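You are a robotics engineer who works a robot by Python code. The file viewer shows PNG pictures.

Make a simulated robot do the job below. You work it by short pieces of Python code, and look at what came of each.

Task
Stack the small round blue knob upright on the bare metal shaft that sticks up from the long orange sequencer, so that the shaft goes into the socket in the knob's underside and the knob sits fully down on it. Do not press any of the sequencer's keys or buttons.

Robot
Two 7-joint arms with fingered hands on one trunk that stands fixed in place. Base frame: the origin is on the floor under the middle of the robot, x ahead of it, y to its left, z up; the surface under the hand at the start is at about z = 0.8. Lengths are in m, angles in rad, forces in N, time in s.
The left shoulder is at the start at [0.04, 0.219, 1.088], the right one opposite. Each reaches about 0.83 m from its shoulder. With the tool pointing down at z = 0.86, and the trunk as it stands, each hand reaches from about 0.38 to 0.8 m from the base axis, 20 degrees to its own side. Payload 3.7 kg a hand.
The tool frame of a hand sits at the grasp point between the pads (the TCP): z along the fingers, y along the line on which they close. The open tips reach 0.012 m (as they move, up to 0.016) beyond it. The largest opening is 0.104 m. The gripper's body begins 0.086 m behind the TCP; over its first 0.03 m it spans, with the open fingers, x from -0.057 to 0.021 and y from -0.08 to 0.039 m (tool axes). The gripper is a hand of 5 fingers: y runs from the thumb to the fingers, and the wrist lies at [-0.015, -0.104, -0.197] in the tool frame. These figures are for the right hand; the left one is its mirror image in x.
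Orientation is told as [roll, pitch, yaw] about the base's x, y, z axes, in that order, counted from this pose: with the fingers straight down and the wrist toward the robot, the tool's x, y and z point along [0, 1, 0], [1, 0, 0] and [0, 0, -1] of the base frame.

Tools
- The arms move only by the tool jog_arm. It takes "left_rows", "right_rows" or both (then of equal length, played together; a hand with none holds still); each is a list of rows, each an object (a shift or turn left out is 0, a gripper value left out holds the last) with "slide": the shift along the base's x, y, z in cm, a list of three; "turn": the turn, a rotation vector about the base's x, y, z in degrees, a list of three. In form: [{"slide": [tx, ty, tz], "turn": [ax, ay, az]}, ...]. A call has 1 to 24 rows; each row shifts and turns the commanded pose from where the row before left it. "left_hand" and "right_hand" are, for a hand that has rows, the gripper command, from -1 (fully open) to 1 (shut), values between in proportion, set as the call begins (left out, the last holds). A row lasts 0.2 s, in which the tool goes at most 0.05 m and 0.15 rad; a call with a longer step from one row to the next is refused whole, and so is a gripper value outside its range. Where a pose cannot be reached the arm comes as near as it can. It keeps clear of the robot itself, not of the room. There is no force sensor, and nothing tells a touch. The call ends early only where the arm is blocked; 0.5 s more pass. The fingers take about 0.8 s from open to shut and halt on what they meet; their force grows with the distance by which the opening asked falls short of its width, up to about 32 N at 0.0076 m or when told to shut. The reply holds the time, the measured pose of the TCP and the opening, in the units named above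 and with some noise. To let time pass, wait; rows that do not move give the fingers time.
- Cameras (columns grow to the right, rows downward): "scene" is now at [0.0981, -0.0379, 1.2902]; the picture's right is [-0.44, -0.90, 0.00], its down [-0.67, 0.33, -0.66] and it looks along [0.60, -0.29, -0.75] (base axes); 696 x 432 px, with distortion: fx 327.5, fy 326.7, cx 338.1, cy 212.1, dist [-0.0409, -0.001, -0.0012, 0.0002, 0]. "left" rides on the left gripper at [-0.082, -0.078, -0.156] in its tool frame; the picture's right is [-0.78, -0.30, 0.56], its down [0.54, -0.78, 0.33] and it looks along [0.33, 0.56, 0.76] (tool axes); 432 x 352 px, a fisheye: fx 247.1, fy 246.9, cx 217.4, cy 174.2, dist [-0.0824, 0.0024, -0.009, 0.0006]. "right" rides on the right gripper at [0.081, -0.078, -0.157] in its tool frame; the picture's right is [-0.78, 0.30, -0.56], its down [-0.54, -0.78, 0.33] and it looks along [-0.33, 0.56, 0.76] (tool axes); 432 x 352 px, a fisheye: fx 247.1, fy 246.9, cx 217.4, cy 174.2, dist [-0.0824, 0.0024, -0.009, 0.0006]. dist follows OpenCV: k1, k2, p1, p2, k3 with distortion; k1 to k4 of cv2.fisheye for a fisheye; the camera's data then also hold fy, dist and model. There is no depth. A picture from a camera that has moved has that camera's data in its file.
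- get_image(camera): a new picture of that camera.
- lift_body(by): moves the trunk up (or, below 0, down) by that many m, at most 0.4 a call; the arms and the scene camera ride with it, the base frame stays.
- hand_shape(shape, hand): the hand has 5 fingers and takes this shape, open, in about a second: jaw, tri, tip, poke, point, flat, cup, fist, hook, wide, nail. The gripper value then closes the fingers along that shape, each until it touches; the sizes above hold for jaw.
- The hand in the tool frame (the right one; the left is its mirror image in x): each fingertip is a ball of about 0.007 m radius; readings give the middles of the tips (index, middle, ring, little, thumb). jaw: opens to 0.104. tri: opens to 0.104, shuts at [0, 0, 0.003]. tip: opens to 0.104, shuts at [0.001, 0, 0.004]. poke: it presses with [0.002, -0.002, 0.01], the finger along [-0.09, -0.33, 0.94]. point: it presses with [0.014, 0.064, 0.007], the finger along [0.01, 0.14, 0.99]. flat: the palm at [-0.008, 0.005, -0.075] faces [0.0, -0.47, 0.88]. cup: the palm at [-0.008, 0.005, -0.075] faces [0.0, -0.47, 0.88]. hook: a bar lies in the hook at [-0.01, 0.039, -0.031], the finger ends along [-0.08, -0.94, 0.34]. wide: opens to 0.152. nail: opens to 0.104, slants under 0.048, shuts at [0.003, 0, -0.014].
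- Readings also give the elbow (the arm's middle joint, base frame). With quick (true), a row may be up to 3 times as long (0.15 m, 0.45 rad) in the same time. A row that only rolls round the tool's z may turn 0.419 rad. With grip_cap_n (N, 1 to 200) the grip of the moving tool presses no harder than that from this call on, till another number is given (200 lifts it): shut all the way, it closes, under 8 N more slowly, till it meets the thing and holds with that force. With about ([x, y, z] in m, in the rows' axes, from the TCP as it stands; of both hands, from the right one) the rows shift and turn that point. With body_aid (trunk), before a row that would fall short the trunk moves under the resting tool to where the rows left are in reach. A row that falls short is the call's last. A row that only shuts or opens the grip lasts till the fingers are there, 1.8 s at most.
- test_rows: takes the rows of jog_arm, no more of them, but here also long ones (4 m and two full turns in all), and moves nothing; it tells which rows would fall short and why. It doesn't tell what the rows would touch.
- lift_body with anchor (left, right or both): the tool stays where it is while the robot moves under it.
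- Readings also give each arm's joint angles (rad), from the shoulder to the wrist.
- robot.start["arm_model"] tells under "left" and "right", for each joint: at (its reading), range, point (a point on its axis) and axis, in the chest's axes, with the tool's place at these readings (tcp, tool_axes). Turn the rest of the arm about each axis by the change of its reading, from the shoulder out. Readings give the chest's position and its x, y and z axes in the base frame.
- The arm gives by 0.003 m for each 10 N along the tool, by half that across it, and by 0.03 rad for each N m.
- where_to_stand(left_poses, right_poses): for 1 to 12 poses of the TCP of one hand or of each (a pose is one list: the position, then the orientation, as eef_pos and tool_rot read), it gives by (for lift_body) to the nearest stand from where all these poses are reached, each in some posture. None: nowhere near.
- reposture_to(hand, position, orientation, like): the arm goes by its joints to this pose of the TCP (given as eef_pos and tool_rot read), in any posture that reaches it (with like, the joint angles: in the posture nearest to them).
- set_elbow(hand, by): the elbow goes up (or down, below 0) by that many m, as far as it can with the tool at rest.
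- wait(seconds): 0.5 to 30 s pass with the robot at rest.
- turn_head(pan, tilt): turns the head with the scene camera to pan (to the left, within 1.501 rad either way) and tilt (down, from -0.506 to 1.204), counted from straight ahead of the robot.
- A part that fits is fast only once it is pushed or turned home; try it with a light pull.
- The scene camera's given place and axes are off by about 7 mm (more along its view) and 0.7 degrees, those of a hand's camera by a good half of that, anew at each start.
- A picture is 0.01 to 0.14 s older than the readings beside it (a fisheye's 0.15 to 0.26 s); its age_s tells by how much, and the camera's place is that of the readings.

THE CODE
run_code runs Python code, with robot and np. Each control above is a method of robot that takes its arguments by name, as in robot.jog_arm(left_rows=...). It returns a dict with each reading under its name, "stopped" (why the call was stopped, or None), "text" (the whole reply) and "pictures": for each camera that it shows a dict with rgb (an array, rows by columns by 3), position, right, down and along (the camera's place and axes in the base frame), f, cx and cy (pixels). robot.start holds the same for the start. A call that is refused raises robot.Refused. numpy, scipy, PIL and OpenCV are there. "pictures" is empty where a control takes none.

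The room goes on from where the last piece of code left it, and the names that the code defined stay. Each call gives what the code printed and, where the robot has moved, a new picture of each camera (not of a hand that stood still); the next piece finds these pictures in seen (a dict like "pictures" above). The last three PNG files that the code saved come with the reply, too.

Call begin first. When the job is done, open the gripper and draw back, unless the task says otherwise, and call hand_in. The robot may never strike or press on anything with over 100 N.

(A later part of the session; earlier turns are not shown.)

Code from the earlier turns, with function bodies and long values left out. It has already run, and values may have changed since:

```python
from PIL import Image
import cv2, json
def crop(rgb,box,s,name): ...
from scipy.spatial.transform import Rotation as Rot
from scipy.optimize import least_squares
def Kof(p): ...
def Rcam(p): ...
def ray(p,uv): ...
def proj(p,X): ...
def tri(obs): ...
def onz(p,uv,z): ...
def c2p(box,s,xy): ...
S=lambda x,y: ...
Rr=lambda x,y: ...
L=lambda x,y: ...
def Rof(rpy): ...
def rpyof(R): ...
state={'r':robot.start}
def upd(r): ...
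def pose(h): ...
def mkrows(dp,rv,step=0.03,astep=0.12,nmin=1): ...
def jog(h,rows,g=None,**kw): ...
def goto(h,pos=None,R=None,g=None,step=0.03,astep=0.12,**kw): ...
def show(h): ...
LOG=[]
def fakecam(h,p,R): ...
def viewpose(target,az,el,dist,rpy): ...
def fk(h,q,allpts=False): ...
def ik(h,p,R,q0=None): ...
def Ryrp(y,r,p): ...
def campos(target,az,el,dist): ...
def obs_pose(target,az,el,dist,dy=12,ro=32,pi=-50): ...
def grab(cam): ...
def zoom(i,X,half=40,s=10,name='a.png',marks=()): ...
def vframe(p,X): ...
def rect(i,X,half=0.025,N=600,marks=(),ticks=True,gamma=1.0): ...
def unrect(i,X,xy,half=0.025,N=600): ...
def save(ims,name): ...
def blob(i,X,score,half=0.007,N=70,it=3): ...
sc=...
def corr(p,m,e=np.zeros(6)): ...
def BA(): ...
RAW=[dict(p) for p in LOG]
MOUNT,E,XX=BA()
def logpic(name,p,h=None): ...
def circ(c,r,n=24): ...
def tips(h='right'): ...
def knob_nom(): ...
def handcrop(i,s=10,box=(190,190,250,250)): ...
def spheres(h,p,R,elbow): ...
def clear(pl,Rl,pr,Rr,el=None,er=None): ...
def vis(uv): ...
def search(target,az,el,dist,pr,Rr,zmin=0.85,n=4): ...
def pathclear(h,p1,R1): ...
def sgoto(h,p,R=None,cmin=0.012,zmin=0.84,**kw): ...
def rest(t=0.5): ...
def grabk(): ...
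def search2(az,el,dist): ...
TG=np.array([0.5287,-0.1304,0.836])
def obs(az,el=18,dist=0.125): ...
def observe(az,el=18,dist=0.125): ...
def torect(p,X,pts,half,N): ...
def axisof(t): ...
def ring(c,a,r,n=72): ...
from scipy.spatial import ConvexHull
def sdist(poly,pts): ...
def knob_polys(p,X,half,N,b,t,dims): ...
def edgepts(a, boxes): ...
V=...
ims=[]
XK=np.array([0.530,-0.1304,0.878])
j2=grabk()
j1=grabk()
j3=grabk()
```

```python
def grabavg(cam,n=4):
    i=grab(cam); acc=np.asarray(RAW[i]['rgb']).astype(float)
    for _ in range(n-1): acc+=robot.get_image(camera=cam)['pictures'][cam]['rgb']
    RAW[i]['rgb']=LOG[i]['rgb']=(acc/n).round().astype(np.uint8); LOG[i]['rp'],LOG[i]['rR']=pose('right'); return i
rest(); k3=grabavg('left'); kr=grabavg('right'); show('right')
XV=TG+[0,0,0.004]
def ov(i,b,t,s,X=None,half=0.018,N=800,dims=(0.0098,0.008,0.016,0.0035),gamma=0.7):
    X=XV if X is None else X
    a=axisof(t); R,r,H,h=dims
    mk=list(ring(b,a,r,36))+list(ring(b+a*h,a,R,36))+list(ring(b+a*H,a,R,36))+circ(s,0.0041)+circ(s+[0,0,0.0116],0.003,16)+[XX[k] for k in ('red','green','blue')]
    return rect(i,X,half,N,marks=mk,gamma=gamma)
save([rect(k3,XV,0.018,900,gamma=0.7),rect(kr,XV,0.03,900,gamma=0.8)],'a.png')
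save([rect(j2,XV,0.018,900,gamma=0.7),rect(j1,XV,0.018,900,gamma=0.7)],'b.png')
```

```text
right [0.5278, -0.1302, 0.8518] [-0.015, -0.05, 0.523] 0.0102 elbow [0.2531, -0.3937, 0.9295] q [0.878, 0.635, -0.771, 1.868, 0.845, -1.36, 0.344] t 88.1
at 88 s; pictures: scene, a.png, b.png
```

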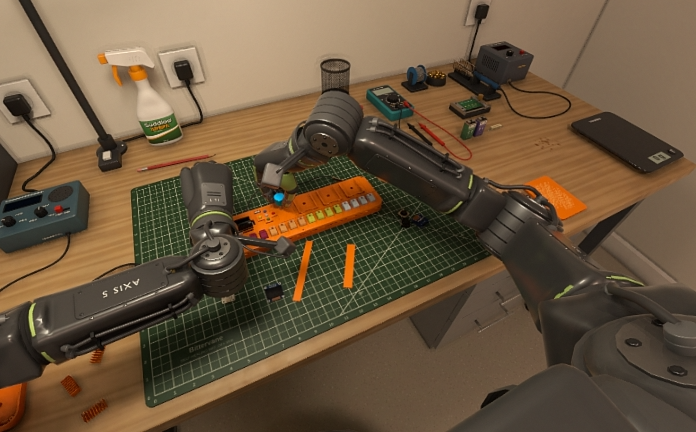

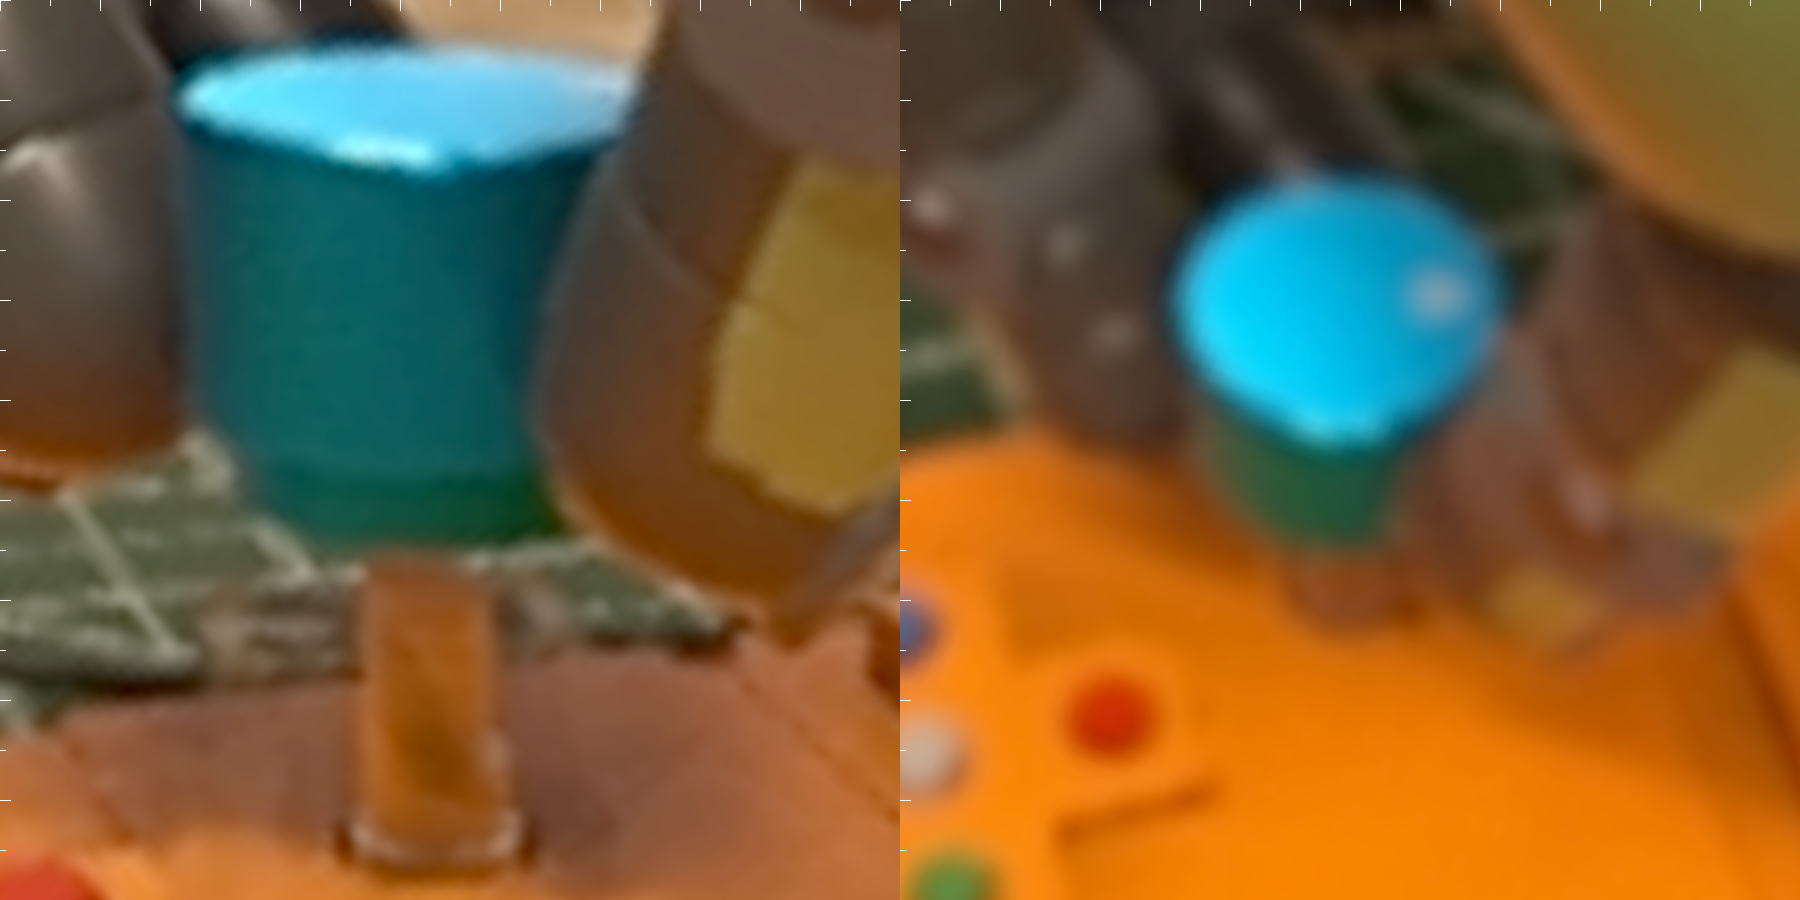

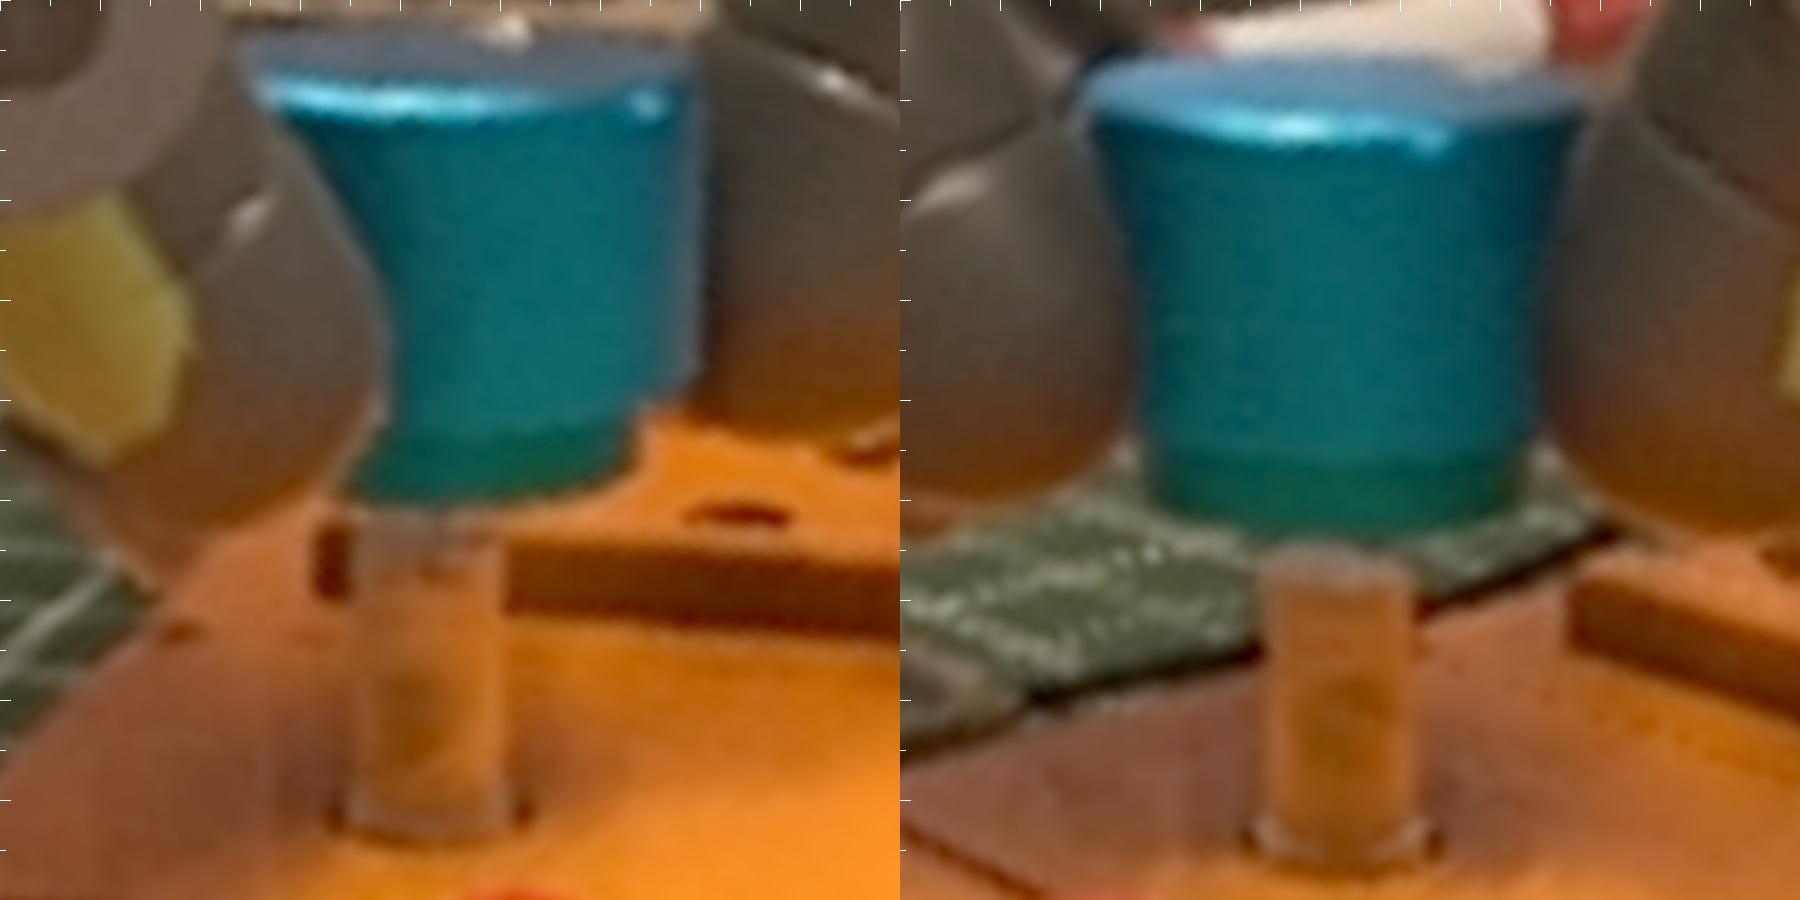

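```python
def anchor(i,Xtrue,X,xy,half,N):
    # turn the camera a little so that Xtrue lands on the marked place
    p,uv=unrect(i,X,xy,half,N); o,d=ray(p,uv); d0=np.array(Xtrue)-o; d0/=np.linalg.norm(d0)
    return corr(p,np.zeros(6),np.r_[0,0,0,np.cross(d,d0)])
SB=np.array([0.5287,-0.1304,0.8243])
def fitknob(views,centers=(),b0=None,X=None,half=0.018,N=900,dims0=(0.0099,0.008,0.016,0.0035),dsig=0.0002):
    X=XV if X is None else X; D=[]
    for i,hole,pts in views:
        c=anchor(i,SB,X,hole,half,N); P3=[]
        for xy in pts:
            o,d=ray(c,unrect(i,X,xy,half,N)[1]); P3.append(o+d*0.12)
        D.append((c,torect(c,X,np.array(P3),half,N)))
    def f(x):
        b,t,dims=x[:3],x[3:5],x[5:]; res=[]
        for c,pts in D:
            A,B=knob_polys(c,X,half,N,b,t,dims); res+=list(np.minimum(sdist(A,pts),sdist(B,pts))*2*half/N/0.00015)
        for c,uv in centers: res+=list((proj(c,b+axisof(t)*dims[2])[0]-uv)/0.3)
        return np.r_[res,(dims-np.array(dims0))/dsig,t/0.03]
    s=least_squares(f,np.r_[SB+[0,0,0.016] if b0 is None else b0,0,0,dims0],x_scale=0.001,diff_step=None)
    sd=np.sqrt(np.diag(np.linalg.inv(s.jac.T@s.jac)))
    print('bottom rel shaft base mm',(s.x[:3]-SB)*1000,'+-',sd[:3]*1000,'tilt deg',np.degrees(s.x[3:5]),'+-',np.degrees(sd[3:5]),'dims',s.x[5:]*1000); print(s.fun.round(1))
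    return s.x,[c for c,_ in D]
views=[(j2,(431,812),[(638,440),(430,506),(520,500),(600,482),(702,150),(699,350),(450,28)]),
       (j1,(444,838),[(247,480),(627,480),(440,541),(178,92),(695,112),(500,58)]),
       (k3,(436,838),[(233,480),(430,550),(172,115),(188,400),(480,46)])]
x,cs=fitknob(views)
br=blob(kr,XX['red'],sc['red'],half=0.005); bg=blob(kr,XX['green'],sc['green'],half=0.005); bb=blob(kr,XX['blue'],sc['blue'],half=0.005)
def anchor_pts(i,Xs,uvs):
    p=LOG[i]; s=least_squares(lambda e:np.r_[(proj(corr(p,np.zeros(6),e),Xs)-np.array(uvs)).ravel()/0.2,e[:3]/0.001,e[3:]/0.003],np.zeros(6),x_scale=0.001); print('anchor',s.x*1000,s.fun[:-6].round(1)); return corr(p,np.zeros(6),s.x)
cr=anchor_pts(kr,[XX['red'],XX['green'],XX['blue']],[br[0],bg[0],bb[0]])
uvk=unrect(kr,XV,(438,305),0.03,900)[1]
print('right cam: top centre rel shaft',(onz(cr,uvk,x[2]+x[7])-SB)*1000)
x,cs=fitknob(views,[(cr,uvk)])
save([ov(c,x[:3],x[3:5],SB,dims=x[5:],N=600) for c in cs],'a.png'); save([ov(cr,x[:3],x[3:5],SB,dims=x[5:],half=0.03)],'b.png')
```

```text
bottom rel shaft base mm [-0.5914  0.7618 15.5234] +- [0.1458 0.1504 0.0965] tilt deg [ 0.1834 -0.9671] +- [0.6327 0.5827] dims [ 9.9322  7.6461 15.9114  3.9837]
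[ 1.  -1.  -1.5 -1.6  0.9  1.3 -0.7 -0.  -1.5  3.2  2.1 -1.7 -1.3 -0.9  2.3 -0.7 -2.5  1.5  0.2 -1.8 -0.4  2.4  0.1 -0.6]
anchor [ 0.3212 -0.6557 -0.2953 -0.9238  0.2412 -0.4881] [-0.3 -0.1  0.9 -0.1 -0.6  0.2]
right cam: top centre rel shaft [-0.4535  0.1288 31.4348]
bottom rel shaft base mm [-0.5521  0.7206 15.4837] +- [0.1426 0.147  0.0863] tilt deg [ 0.3311 -1.1871] +- [0.5656 0.5266] dims [ 9.9699  7.6637 15.9626  3.9745]
[ 1.1 -1.  -1.5 -1.6  1.   1.3 -0.7 -0.1 -1.6  3.2  2.1 -2.  -1.2 -0.8  2.2 -0.4 -2.4  1.5 -0.6 -0.9  0.3 -1.7 -0.2  2.4  0.2 -0.7]
at 88 s; pictures: a.png, b.png
```

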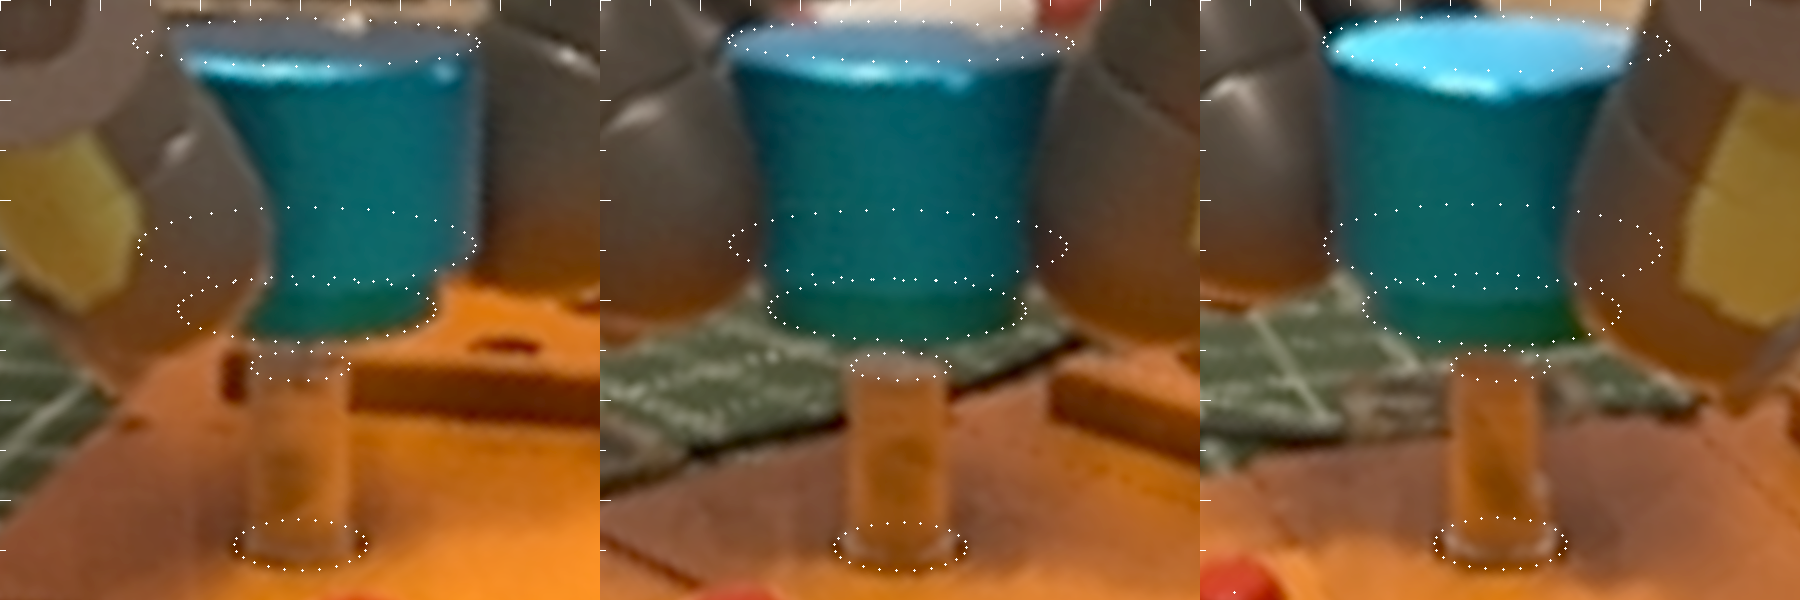

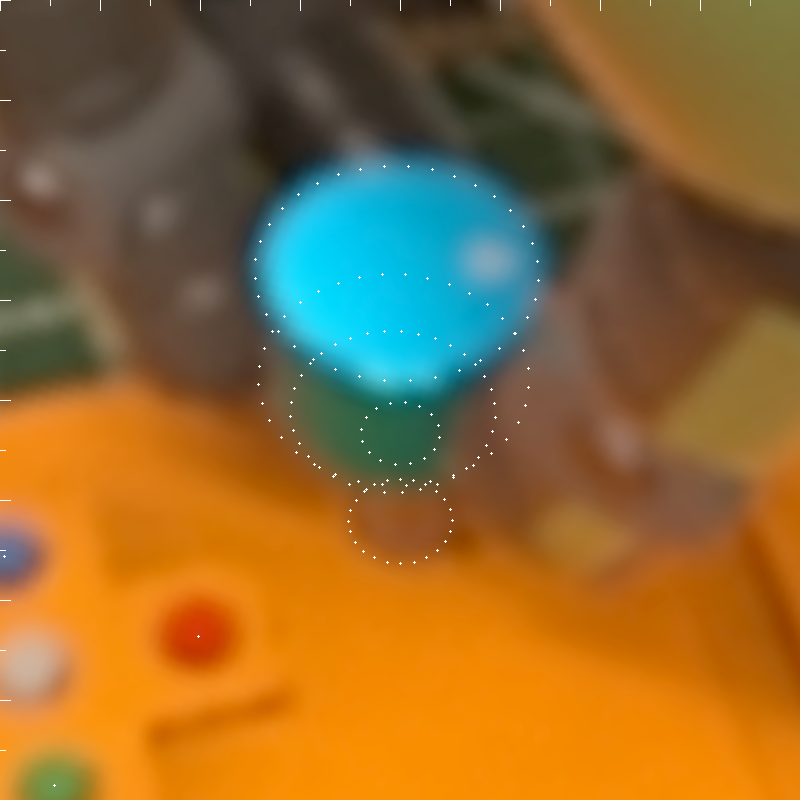

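```python
ref_p=np.array([0.5277,-0.1299,0.8518]); ref_b=x[:3]-SB-[0,0.0001,0]; ref_R=pose('right')[1]
def est():
    p,R=pose('right'); return (ref_b+(p-ref_p)+(R@ref_R.T-np.eye(3))@np.array([0,0,-0.0115]))*1000
observe(122)
jog('right',[{'slide':[0.055,-0.05,-0.22],'turn':[-0.5,0,0]},{}]); rest(1.0); show('right'); print(est())
for it in range(4):
    e=est()
    if np.hypot(e[0],e[1]-0.1)<0.25: break
    jog('right',[{'slide':[-e[0]/10*0.8,-(e[1]-0.1)/10*0.8,0]},{}]); rest(1.0); print(est())
show('right')
m1=grabavg('left'); mr=grabavg('right')
save([rect(m1,XV,0.018,900,gamma=0.7),rect(mr,XV,0.03,900,gamma=0.8)],'a.png')
```

```text
path clearance [0.035 0.849]
path clearance [0.032 0.847]
right [0.5288, -0.1302, 0.8502] [-0.014, -0.051, 0.522] 0.0114 elbow [0.2509, -0.3976, 0.9293] q [0.873, 0.637, -0.771, 1.864, 0.843, -1.353, 0.34] t 92.0
[ 0.5521  0.3362 13.8837]
[ 0.6521  0.1362 13.5837]
[ 1.5521 -0.5638 13.6837]
[-1.5479 -0.4638 14.6837]
[-0.0479  1.3362 13.6837]
right [0.5282, -0.1292, 0.85] [-0.014, -0.051, 0.522] 0.0106 elbow [0.2513, -0.3951, 0.9304] q [0.871, 0.637, -0.771, 1.871, 0.84, -1.354, 0.346] t 98.3
at 98 s; pictures: scene, left, a.png
```

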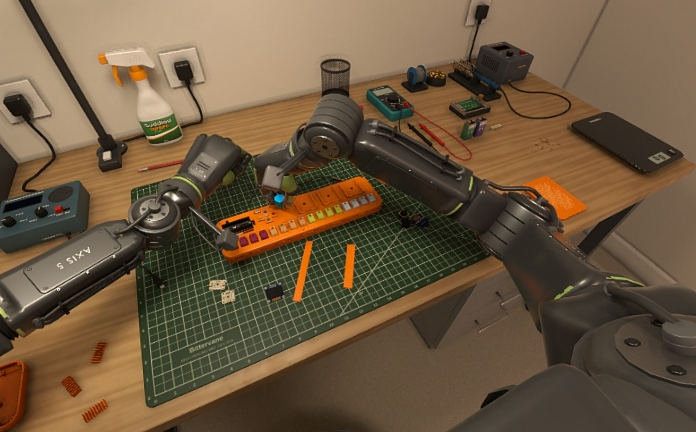

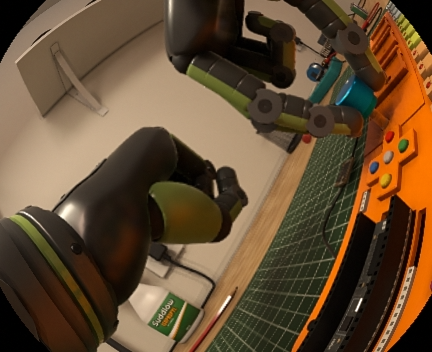

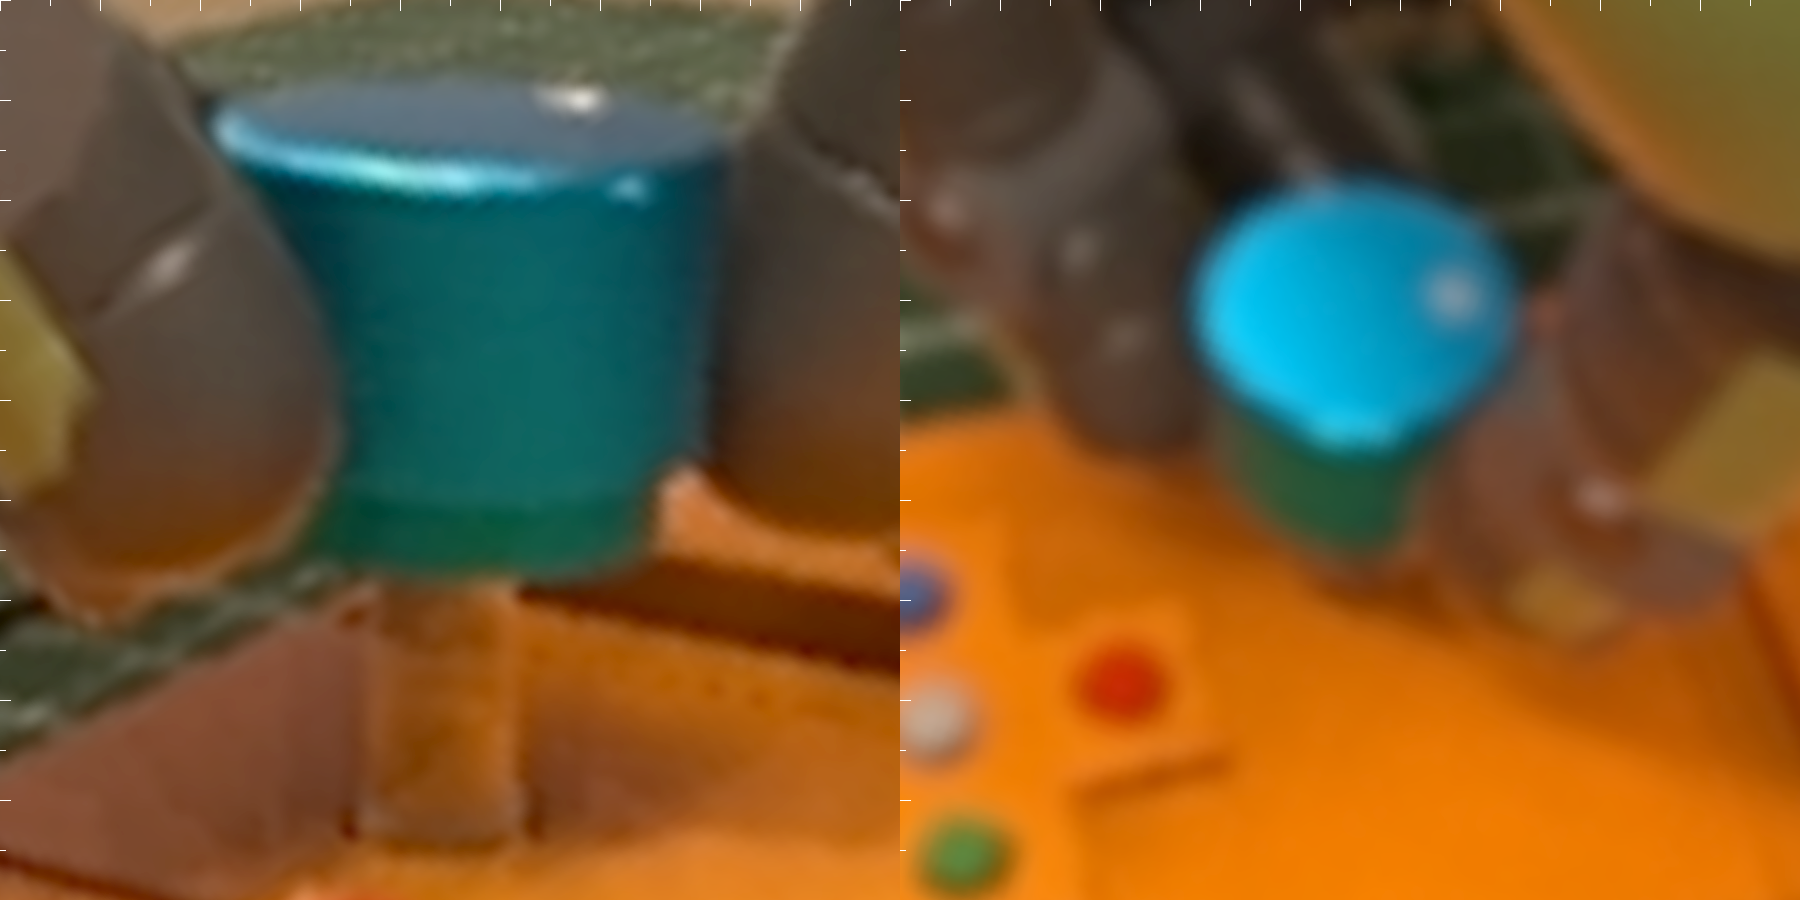

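```python
DIM=x[5:].copy(); tilt0=np.radians([0.3,-0.7])
BT=[XX['red'],XX['green'],XX['blue']]
# right camera: pose relative to the knob's bottom is fixed
cr_ref=dict(cr); b_ref=x[:3].copy()
def buttons(i): return np.array([blob(i,XX[k],sc[k],half=0.0055)[0] for k in ('red','green','blue')])
def rcam_at(b,rv):
    R=Rot.from_rotvec(rv).as_matrix(); q=dict(cr_ref); q['position']=b+R@(cr_ref['position']-b_ref); q['right'],q['down'],q['along']=(R@Rcam(cr_ref)).T; return q
bias=buttons(kr)-proj(cr_ref,BT)
cm=anchor(m1,SB,XV,(441,822),0.018,900)
ptsm=[(657,510),(460,581),(560,573),(380,577),(214,122),(470,78),(730,150)]
P3=np.array([ (lambda od:od[0]+od[1]*0.12)(ray(cm,unrect(m1,XV,q,0.018,900)[1])) for q in ptsm]); pm=torect(cm,XV,P3,0.018,900)
uvb=buttons(mr)-bias; rv_now=np.radians([-0.5,0,0])
def f(z):
    b=z[:3]; A,B=knob_polys(cm,XV,0.018,900,b,tilt0,DIM)
    return np.r_[np.minimum(sdist(A,pm),sdist(B,pm))*0.04/0.2,(proj(rcam_at(b,z[3:]),BT)-uvb).ravel()/0.2,(z[3:]-rv_now)/0.004]
s=least_squares(f,np.r_[b_ref,rv_now],x_scale=0.001); print((s.x[:3]-SB)*1000,np.degrees(s.x[3:]),s.fun.round(1))
b_m1=s.x[:3].copy()
save([ov(cm,b_m1,tilt0,SB,dims=DIM,N=900)],'a.png')
```

```text
[-1.8823  1.2248 13.6958] [-0.5187  0.0001 -0.0075] [-0.5  0.3 -0.   0.7  0.4  0.8  0.5 -0.5  0.   0.   0.1  0.4  0.3 -0.1  0.  -0. ]
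at 98 s; pictures: a.png
```

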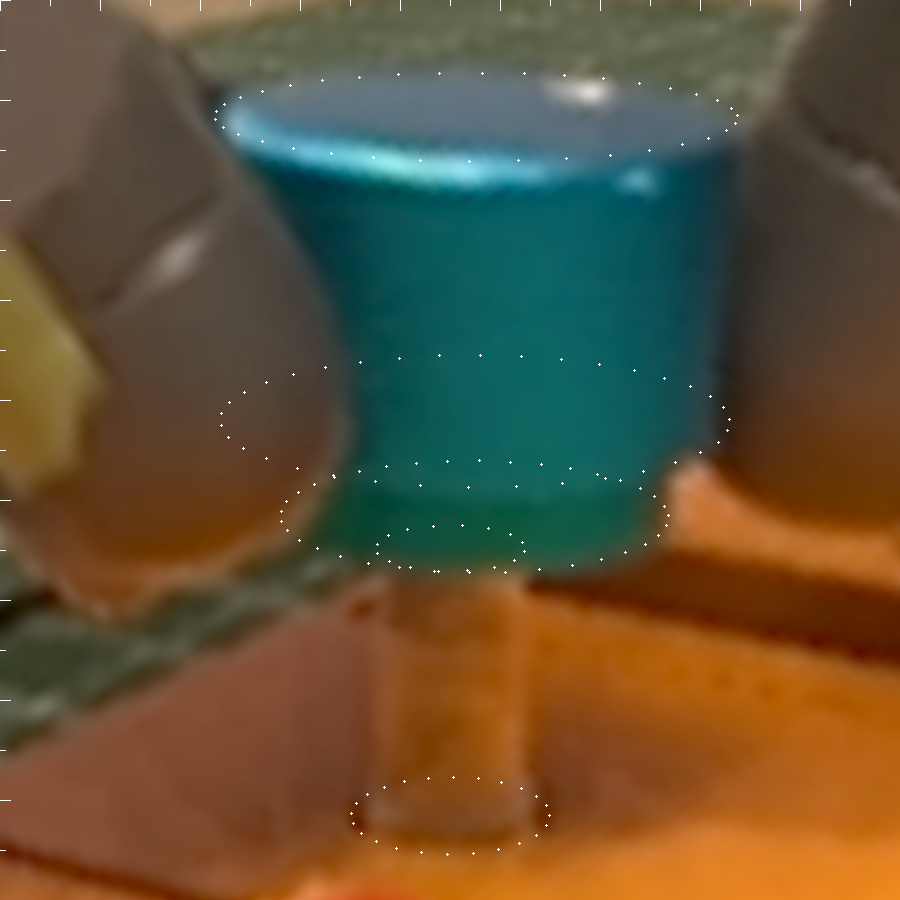

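```python
def lview(rgb,half=0.036,N=360):
    q=dict(cm); q['rgb']=rgb; return rect(q,XV,half,N,ticks=False)
T0=lview(LOG[m1]['rgb']).astype(np.float32)
def match(img,box,sr=(25,70)):
    x0,y0,x1,y1=box; t=T0[y0:y1,x0:x1]; xa,ya=max(0,x0-sr[0]),max(0,y0-25)
    w=img[ya:min(img.shape[0],y1+sr[1]),xa:x1+sr[0]]
    m=cv2.matchTemplate(w,t,cv2.TM_CCOEFF_NORMED); j,i=np.unravel_index(m.argmax(),m.shape)
    def sub(a,k): return 0 if k==0 or k==len(a)-1 else 0.5*(a[k-1]-a[k+1])/(a[k-1]-2*a[k]+a[k+1])
    return np.array([xa+i+sub(m[j],i)-x0,ya+j+sub(m[:,i],j)-y0]),m.max()
KB=(150,116,232,180); BB=(60,275,250,320)
a=T0.astype(np.uint8).copy()
for B in (KB,BB): cv2.rectangle(a,B[:2],B[2:],(255,255,255),1)
Image.fromarray(a).resize((720,720)).save('b.png')
def measure(n=2):
    il=grabavg('left',n); ir=grabavg('right',n); img=lview(LOG[il]['rgb']).astype(np.float32)
    dk,qk=match(img,KB); db,qb=match(img,BB,(10,10))
    tgt=torect(cm,XV,b_m1+[0,0,0.012],0.036,360)[0]+dk-db; uvb=buttons(ir)-bias
    def f(z):
        return np.r_[(torect(cm,XV,z[:3]+[0,0,0.012],0.036,360)[0]-tgt)*0.2/0.08,(proj(rcam_at(z[:3],z[3:]),BT)-uvb).ravel()/0.2,(z[3:]-rv_now)/0.004]
    s=least_squares(f,np.r_[b_m1,rv_now],x_scale=0.001); e=(s.x[:3]-SB)*1000
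    print('knob bottom rel shaft base',e.round(2),'rot',np.degrees(s.x[3:]).round(2),'res',np.abs(s.fun).max().round(1),'q',round(float(qk),2),round(float(qb),2),'bg',db.round(1),'reading',state['r']['right_eef_pos'])
    state['il'],state['ir']=il,ir
    return e
e=measure()
for it in range(4):
    d=np.array([0,0.15])-e[:2]
    if np.hypot(*d)<0.2: break
    jog('right',[{'slide':[d[0]/10*0.8,d[1]/10*0.8,0]},{}]); rest(1.0); e=measure()
save([rect(state['il'],XV,0.018,900,gamma=0.7),rect(state['ir'],XV,0.03,900,gamma=0.8)],'a.png')
```

```text
knob bottom rel shaft base [-1.89  1.21 13.69] rot [-0.5   0.   -0.02] res 0.6 q 1.0 1.0 bg [0. 0.] reading [0.5282, -0.1292, 0.85]
knob bottom rel shaft base [ 0.76  0.71 13.99] rot [-0.6   0.    0.12] res 0.6 q 0.98 0.99 bg [-0.1  0. ] reading [0.5295, -0.1299, 0.8502]
knob bottom rel shaft base [-0.53 -0.22 14.23] rot [-0.45 -0.04 -0.05] res 0.6 q 0.99 0.99 bg [-0.1  0. ] reading [0.5279, -0.1306, 0.8519]
knob bottom rel shaft base [-0.78 -0.24 14.22] rot [-0.3  -0.07 -0.23] res 1.0 q 0.98 0.99 bg [-0.1  0. ] reading [0.5278, -0.1306, 0.8519]
knob bottom rel shaft base [ 0.73  0.02 13.88] rot [-0.38 -0.04 -0.17] res 0.8 q 0.98 0.99 bg [-0.1  0. ] reading [0.5294, -0.1303, 0.8502]
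at 105 s; pictures: scene, b.png, a.png
```

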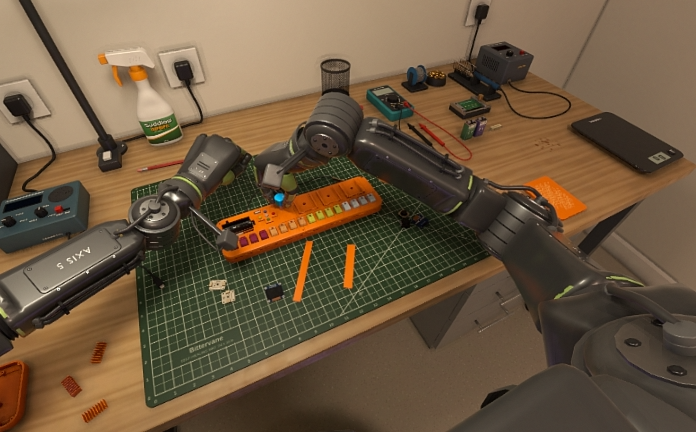

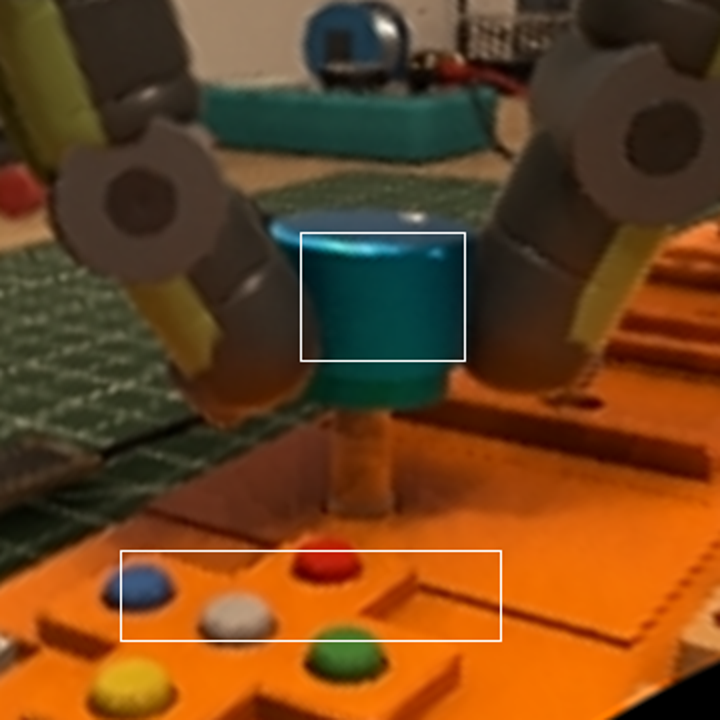

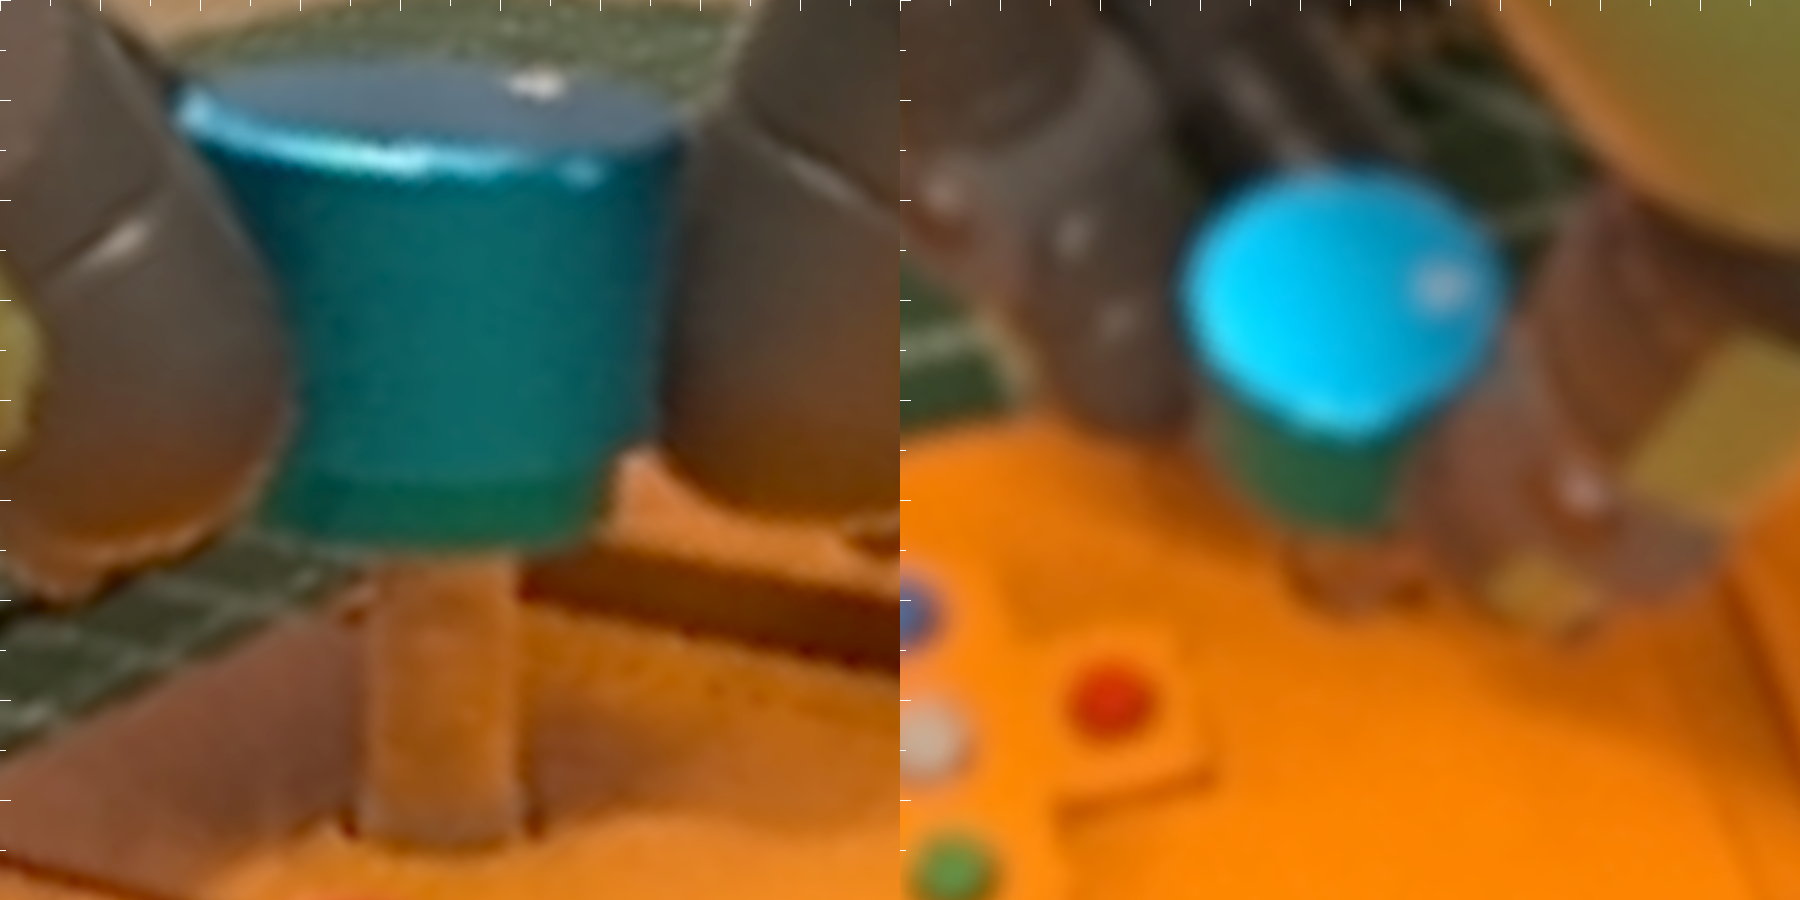

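```python
def step(dx,dy,dz,w=0.8):
    jog('right',[{'slide':[dx/10,dy/10,dz/10]},{}]); rest(w); print('cmd',np.round([dx,dy,dz],2),end=' '); return measure()
e=step(-0.3,0.05,-0.7)
for k in range(2):
    d=(np.array([0,0.15])-e[:2])*0.4
    e=step(d[0],d[1],-0.6)
save([rect(state['il'],XV,0.018,900,gamma=0.7),rect(state['ir'],XV,0.03,900,gamma=0.8)],'a.png')
```

```text
cmd [-0.3   0.05 -0.7 ] knob bottom rel shaft base [-0.09  0.18 13.56] rot [-0.39 -0.05 -0.19] res 0.8 q 0.98 0.99 bg [-0.1  0. ] reading [0.529, -0.131, 0.8507]
cmd [ 0.04 -0.01 -0.6 ] knob bottom rel shaft base [-0.02  1.58 11.94] rot [-0.59 -0.01  0.07] res 0.9 q 0.98 1.0 bg [-0.2  0.1] reading [0.5284, -0.1294, 0.8485]
cmd [ 0.01 -0.57 -0.6 ] knob bottom rel shaft base [ 0.66 -0.04 11.5 ] rot [-0.59 -0.03  0.1 ] res 1.0 q 0.97 0.99 bg [-0.1  0. ] reading [0.528, -0.1315, 0.8494]
at 109 s; pictures: scene, a.png
```

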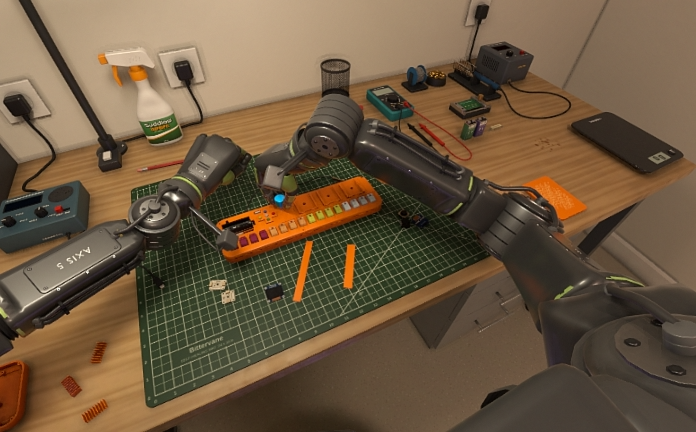

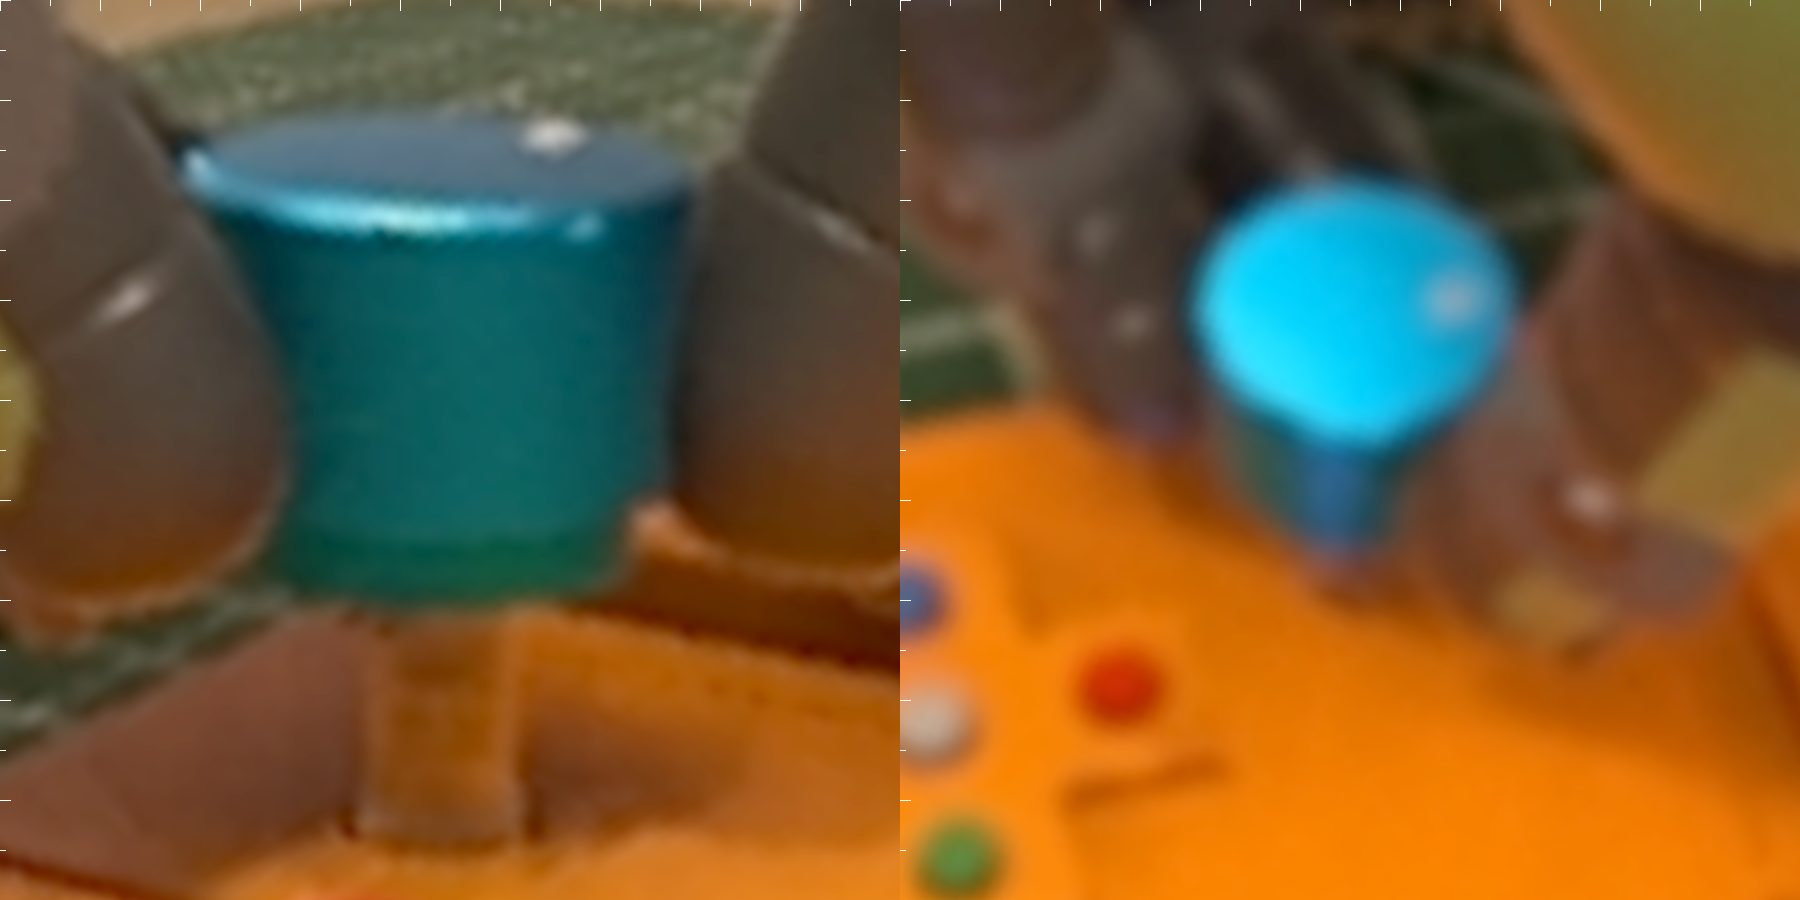

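```python
e=step(-0.4,0.1,-0.3)
for k in range(2):
    d=(np.array([0,0.15])-e[:2])*0.4
    e=step(d[0],d[1],-0.6)
save([rect(state['il'],XV,0.018,900,gamma=0.7),rect(state['ir'],XV,0.03,900,gamma=0.8)],'a.png')
```

```text
cmd [-0.4  0.1 -0.3] knob bottom rel shaft base [ 0.41 -0.26 11.38] rot [-0.68  0.    0.19] res 1.1 q 0.98 0.99 bg [3.6 0.4] reading [0.5284, -0.1309, 0.8471]
cmd [-0.16  0.16 -0.6 ] knob bottom rel shaft base [ 0.39 -0.26 11.38] rot [-0.68  0.    0.19] res 1.2 q 0.98 0.99 bg [3.4 0.3] reading [0.5284, -0.1309, 0.8471]
cmd [-0.16  0.16 -0.6 ] knob bottom rel shaft base [-0.   -0.04  9.72] rot [-0.65 -0.02  0.17] res 1.1 q 0.96 0.99 bg [3.7 0.4] reading [0.5271, -0.1305, 0.8463]
at 113 s; pictures: scene, a.png
```

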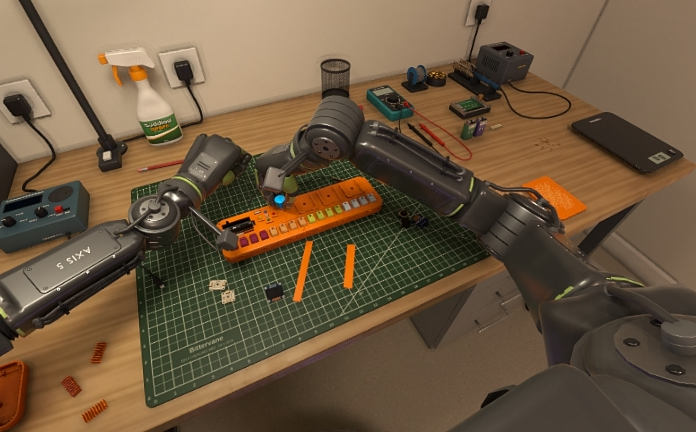

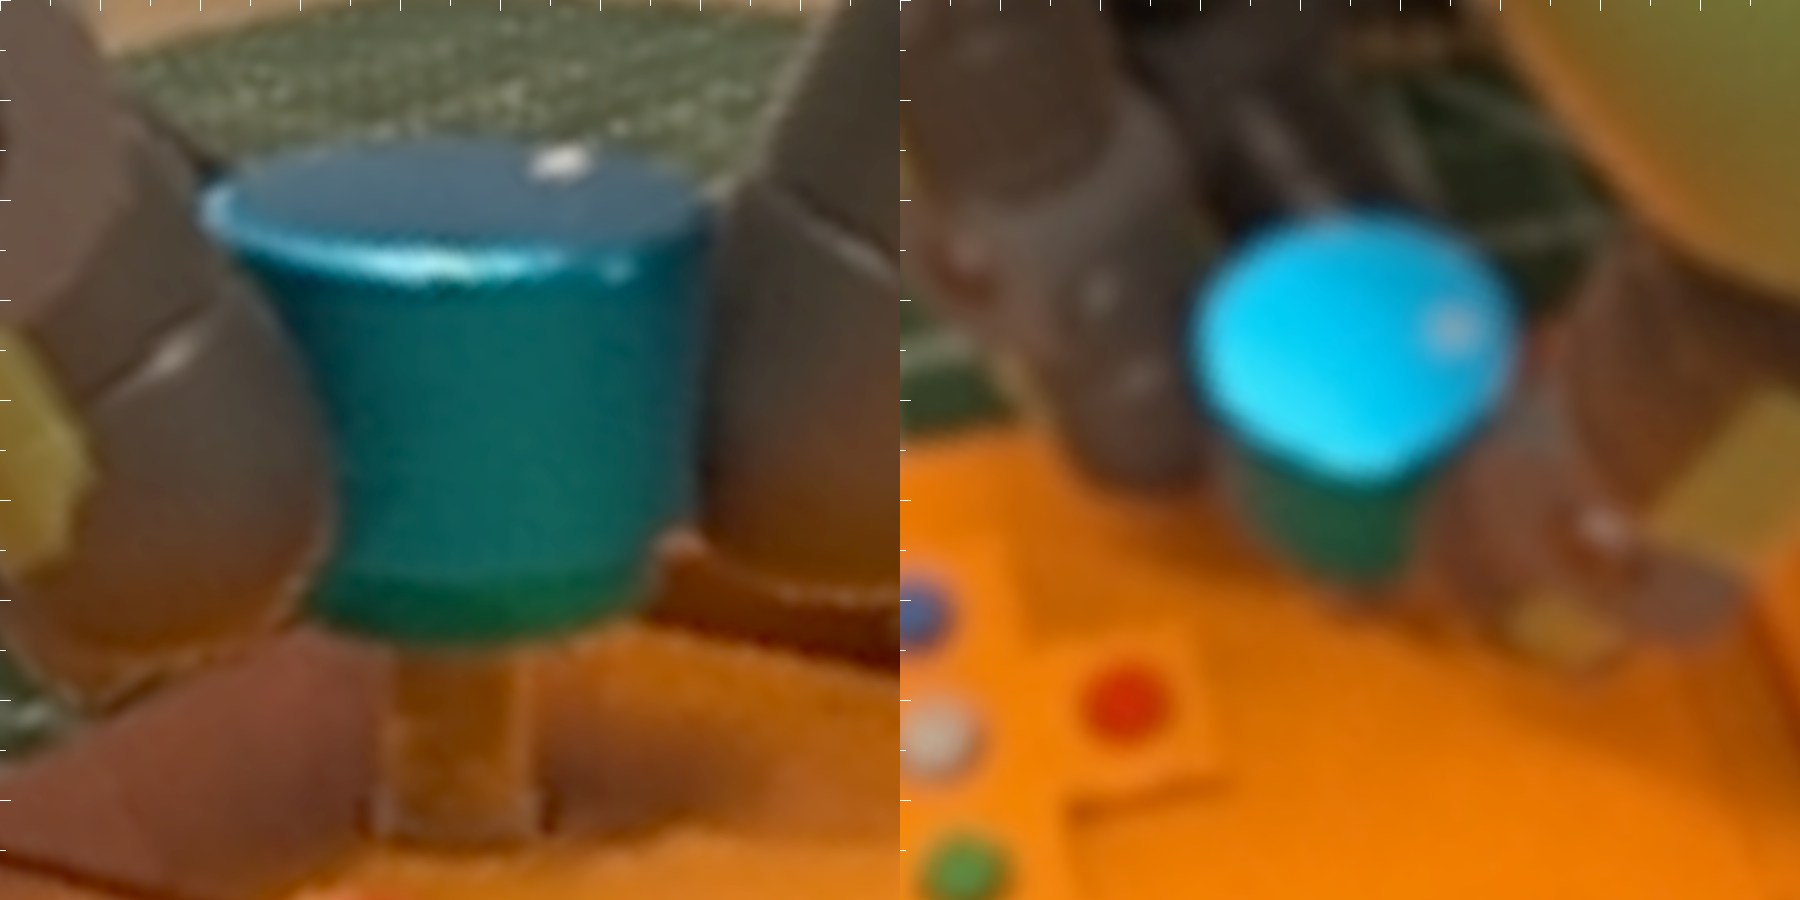

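```python
for k in range(4):
    z0=e[2]; e=step(0,0,-1.0)
    if e[2]<5.6: break
show('right'); print(state['r']['right_fingertips'])
save([rect(state['il'],XV-[0,0,0.004],0.026,900,gamma=0.7),rect(state['ir'],XV,0.03,900,gamma=0.8)],'a.png')
```

```text
cmd [ 0.  0. -1.] knob bottom rel shaft base [0.07 0.01 8.92] rot [-0.46 -0.03 -0.06] res 0.6 q 0.96 0.99 bg [3.4 0.3] reading [0.5277, -0.1313, 0.8458]
cmd [ 0.  0. -1.] knob bottom rel shaft base [ 0.04 -0.01  8.96] rot [-0.44 -0.03 -0.07] res 0.6 q 0.95 0.99 bg [3.6 0.5] reading [0.5277, -0.1313, 0.8459]
cmd [ 0.  0. -1.] knob bottom rel shaft base [0.19 0.01 7.21] rot [-0.48 -0.02 -0.05] res 0.7 q 0.96 0.98 bg [3.3 0.5] reading [0.5278, -0.1309, 0.8452]
cmd [ 0.  0. -1.] knob bottom rel shaft base [ 0.32 -0.13  5.92] rot [-0.5  -0.05 -0.01] res 1.0 q 0.95 0.98 bg [3.6 0.5] reading [0.5271, -0.1303, 0.8431]
right [0.5271, -0.1303, 0.8431] [-0.014, -0.051, 0.522] 0.0107 elbow [0.2498, -0.3992, 0.9286] q [0.857, 0.641, -0.773, 1.866, 0.833, -1.339, 0.339] t 118.7
[[0.009, 0.0122, 0.0043], [-0.0081, 0.0118, 0.0048], [-0.0253, -0.004, -0.0666], [-0.0377, -0.0051, -0.0709], [0.0002, -0.0144, 0.0026]]
at 119 s; pictures: scene, right, a.png
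```

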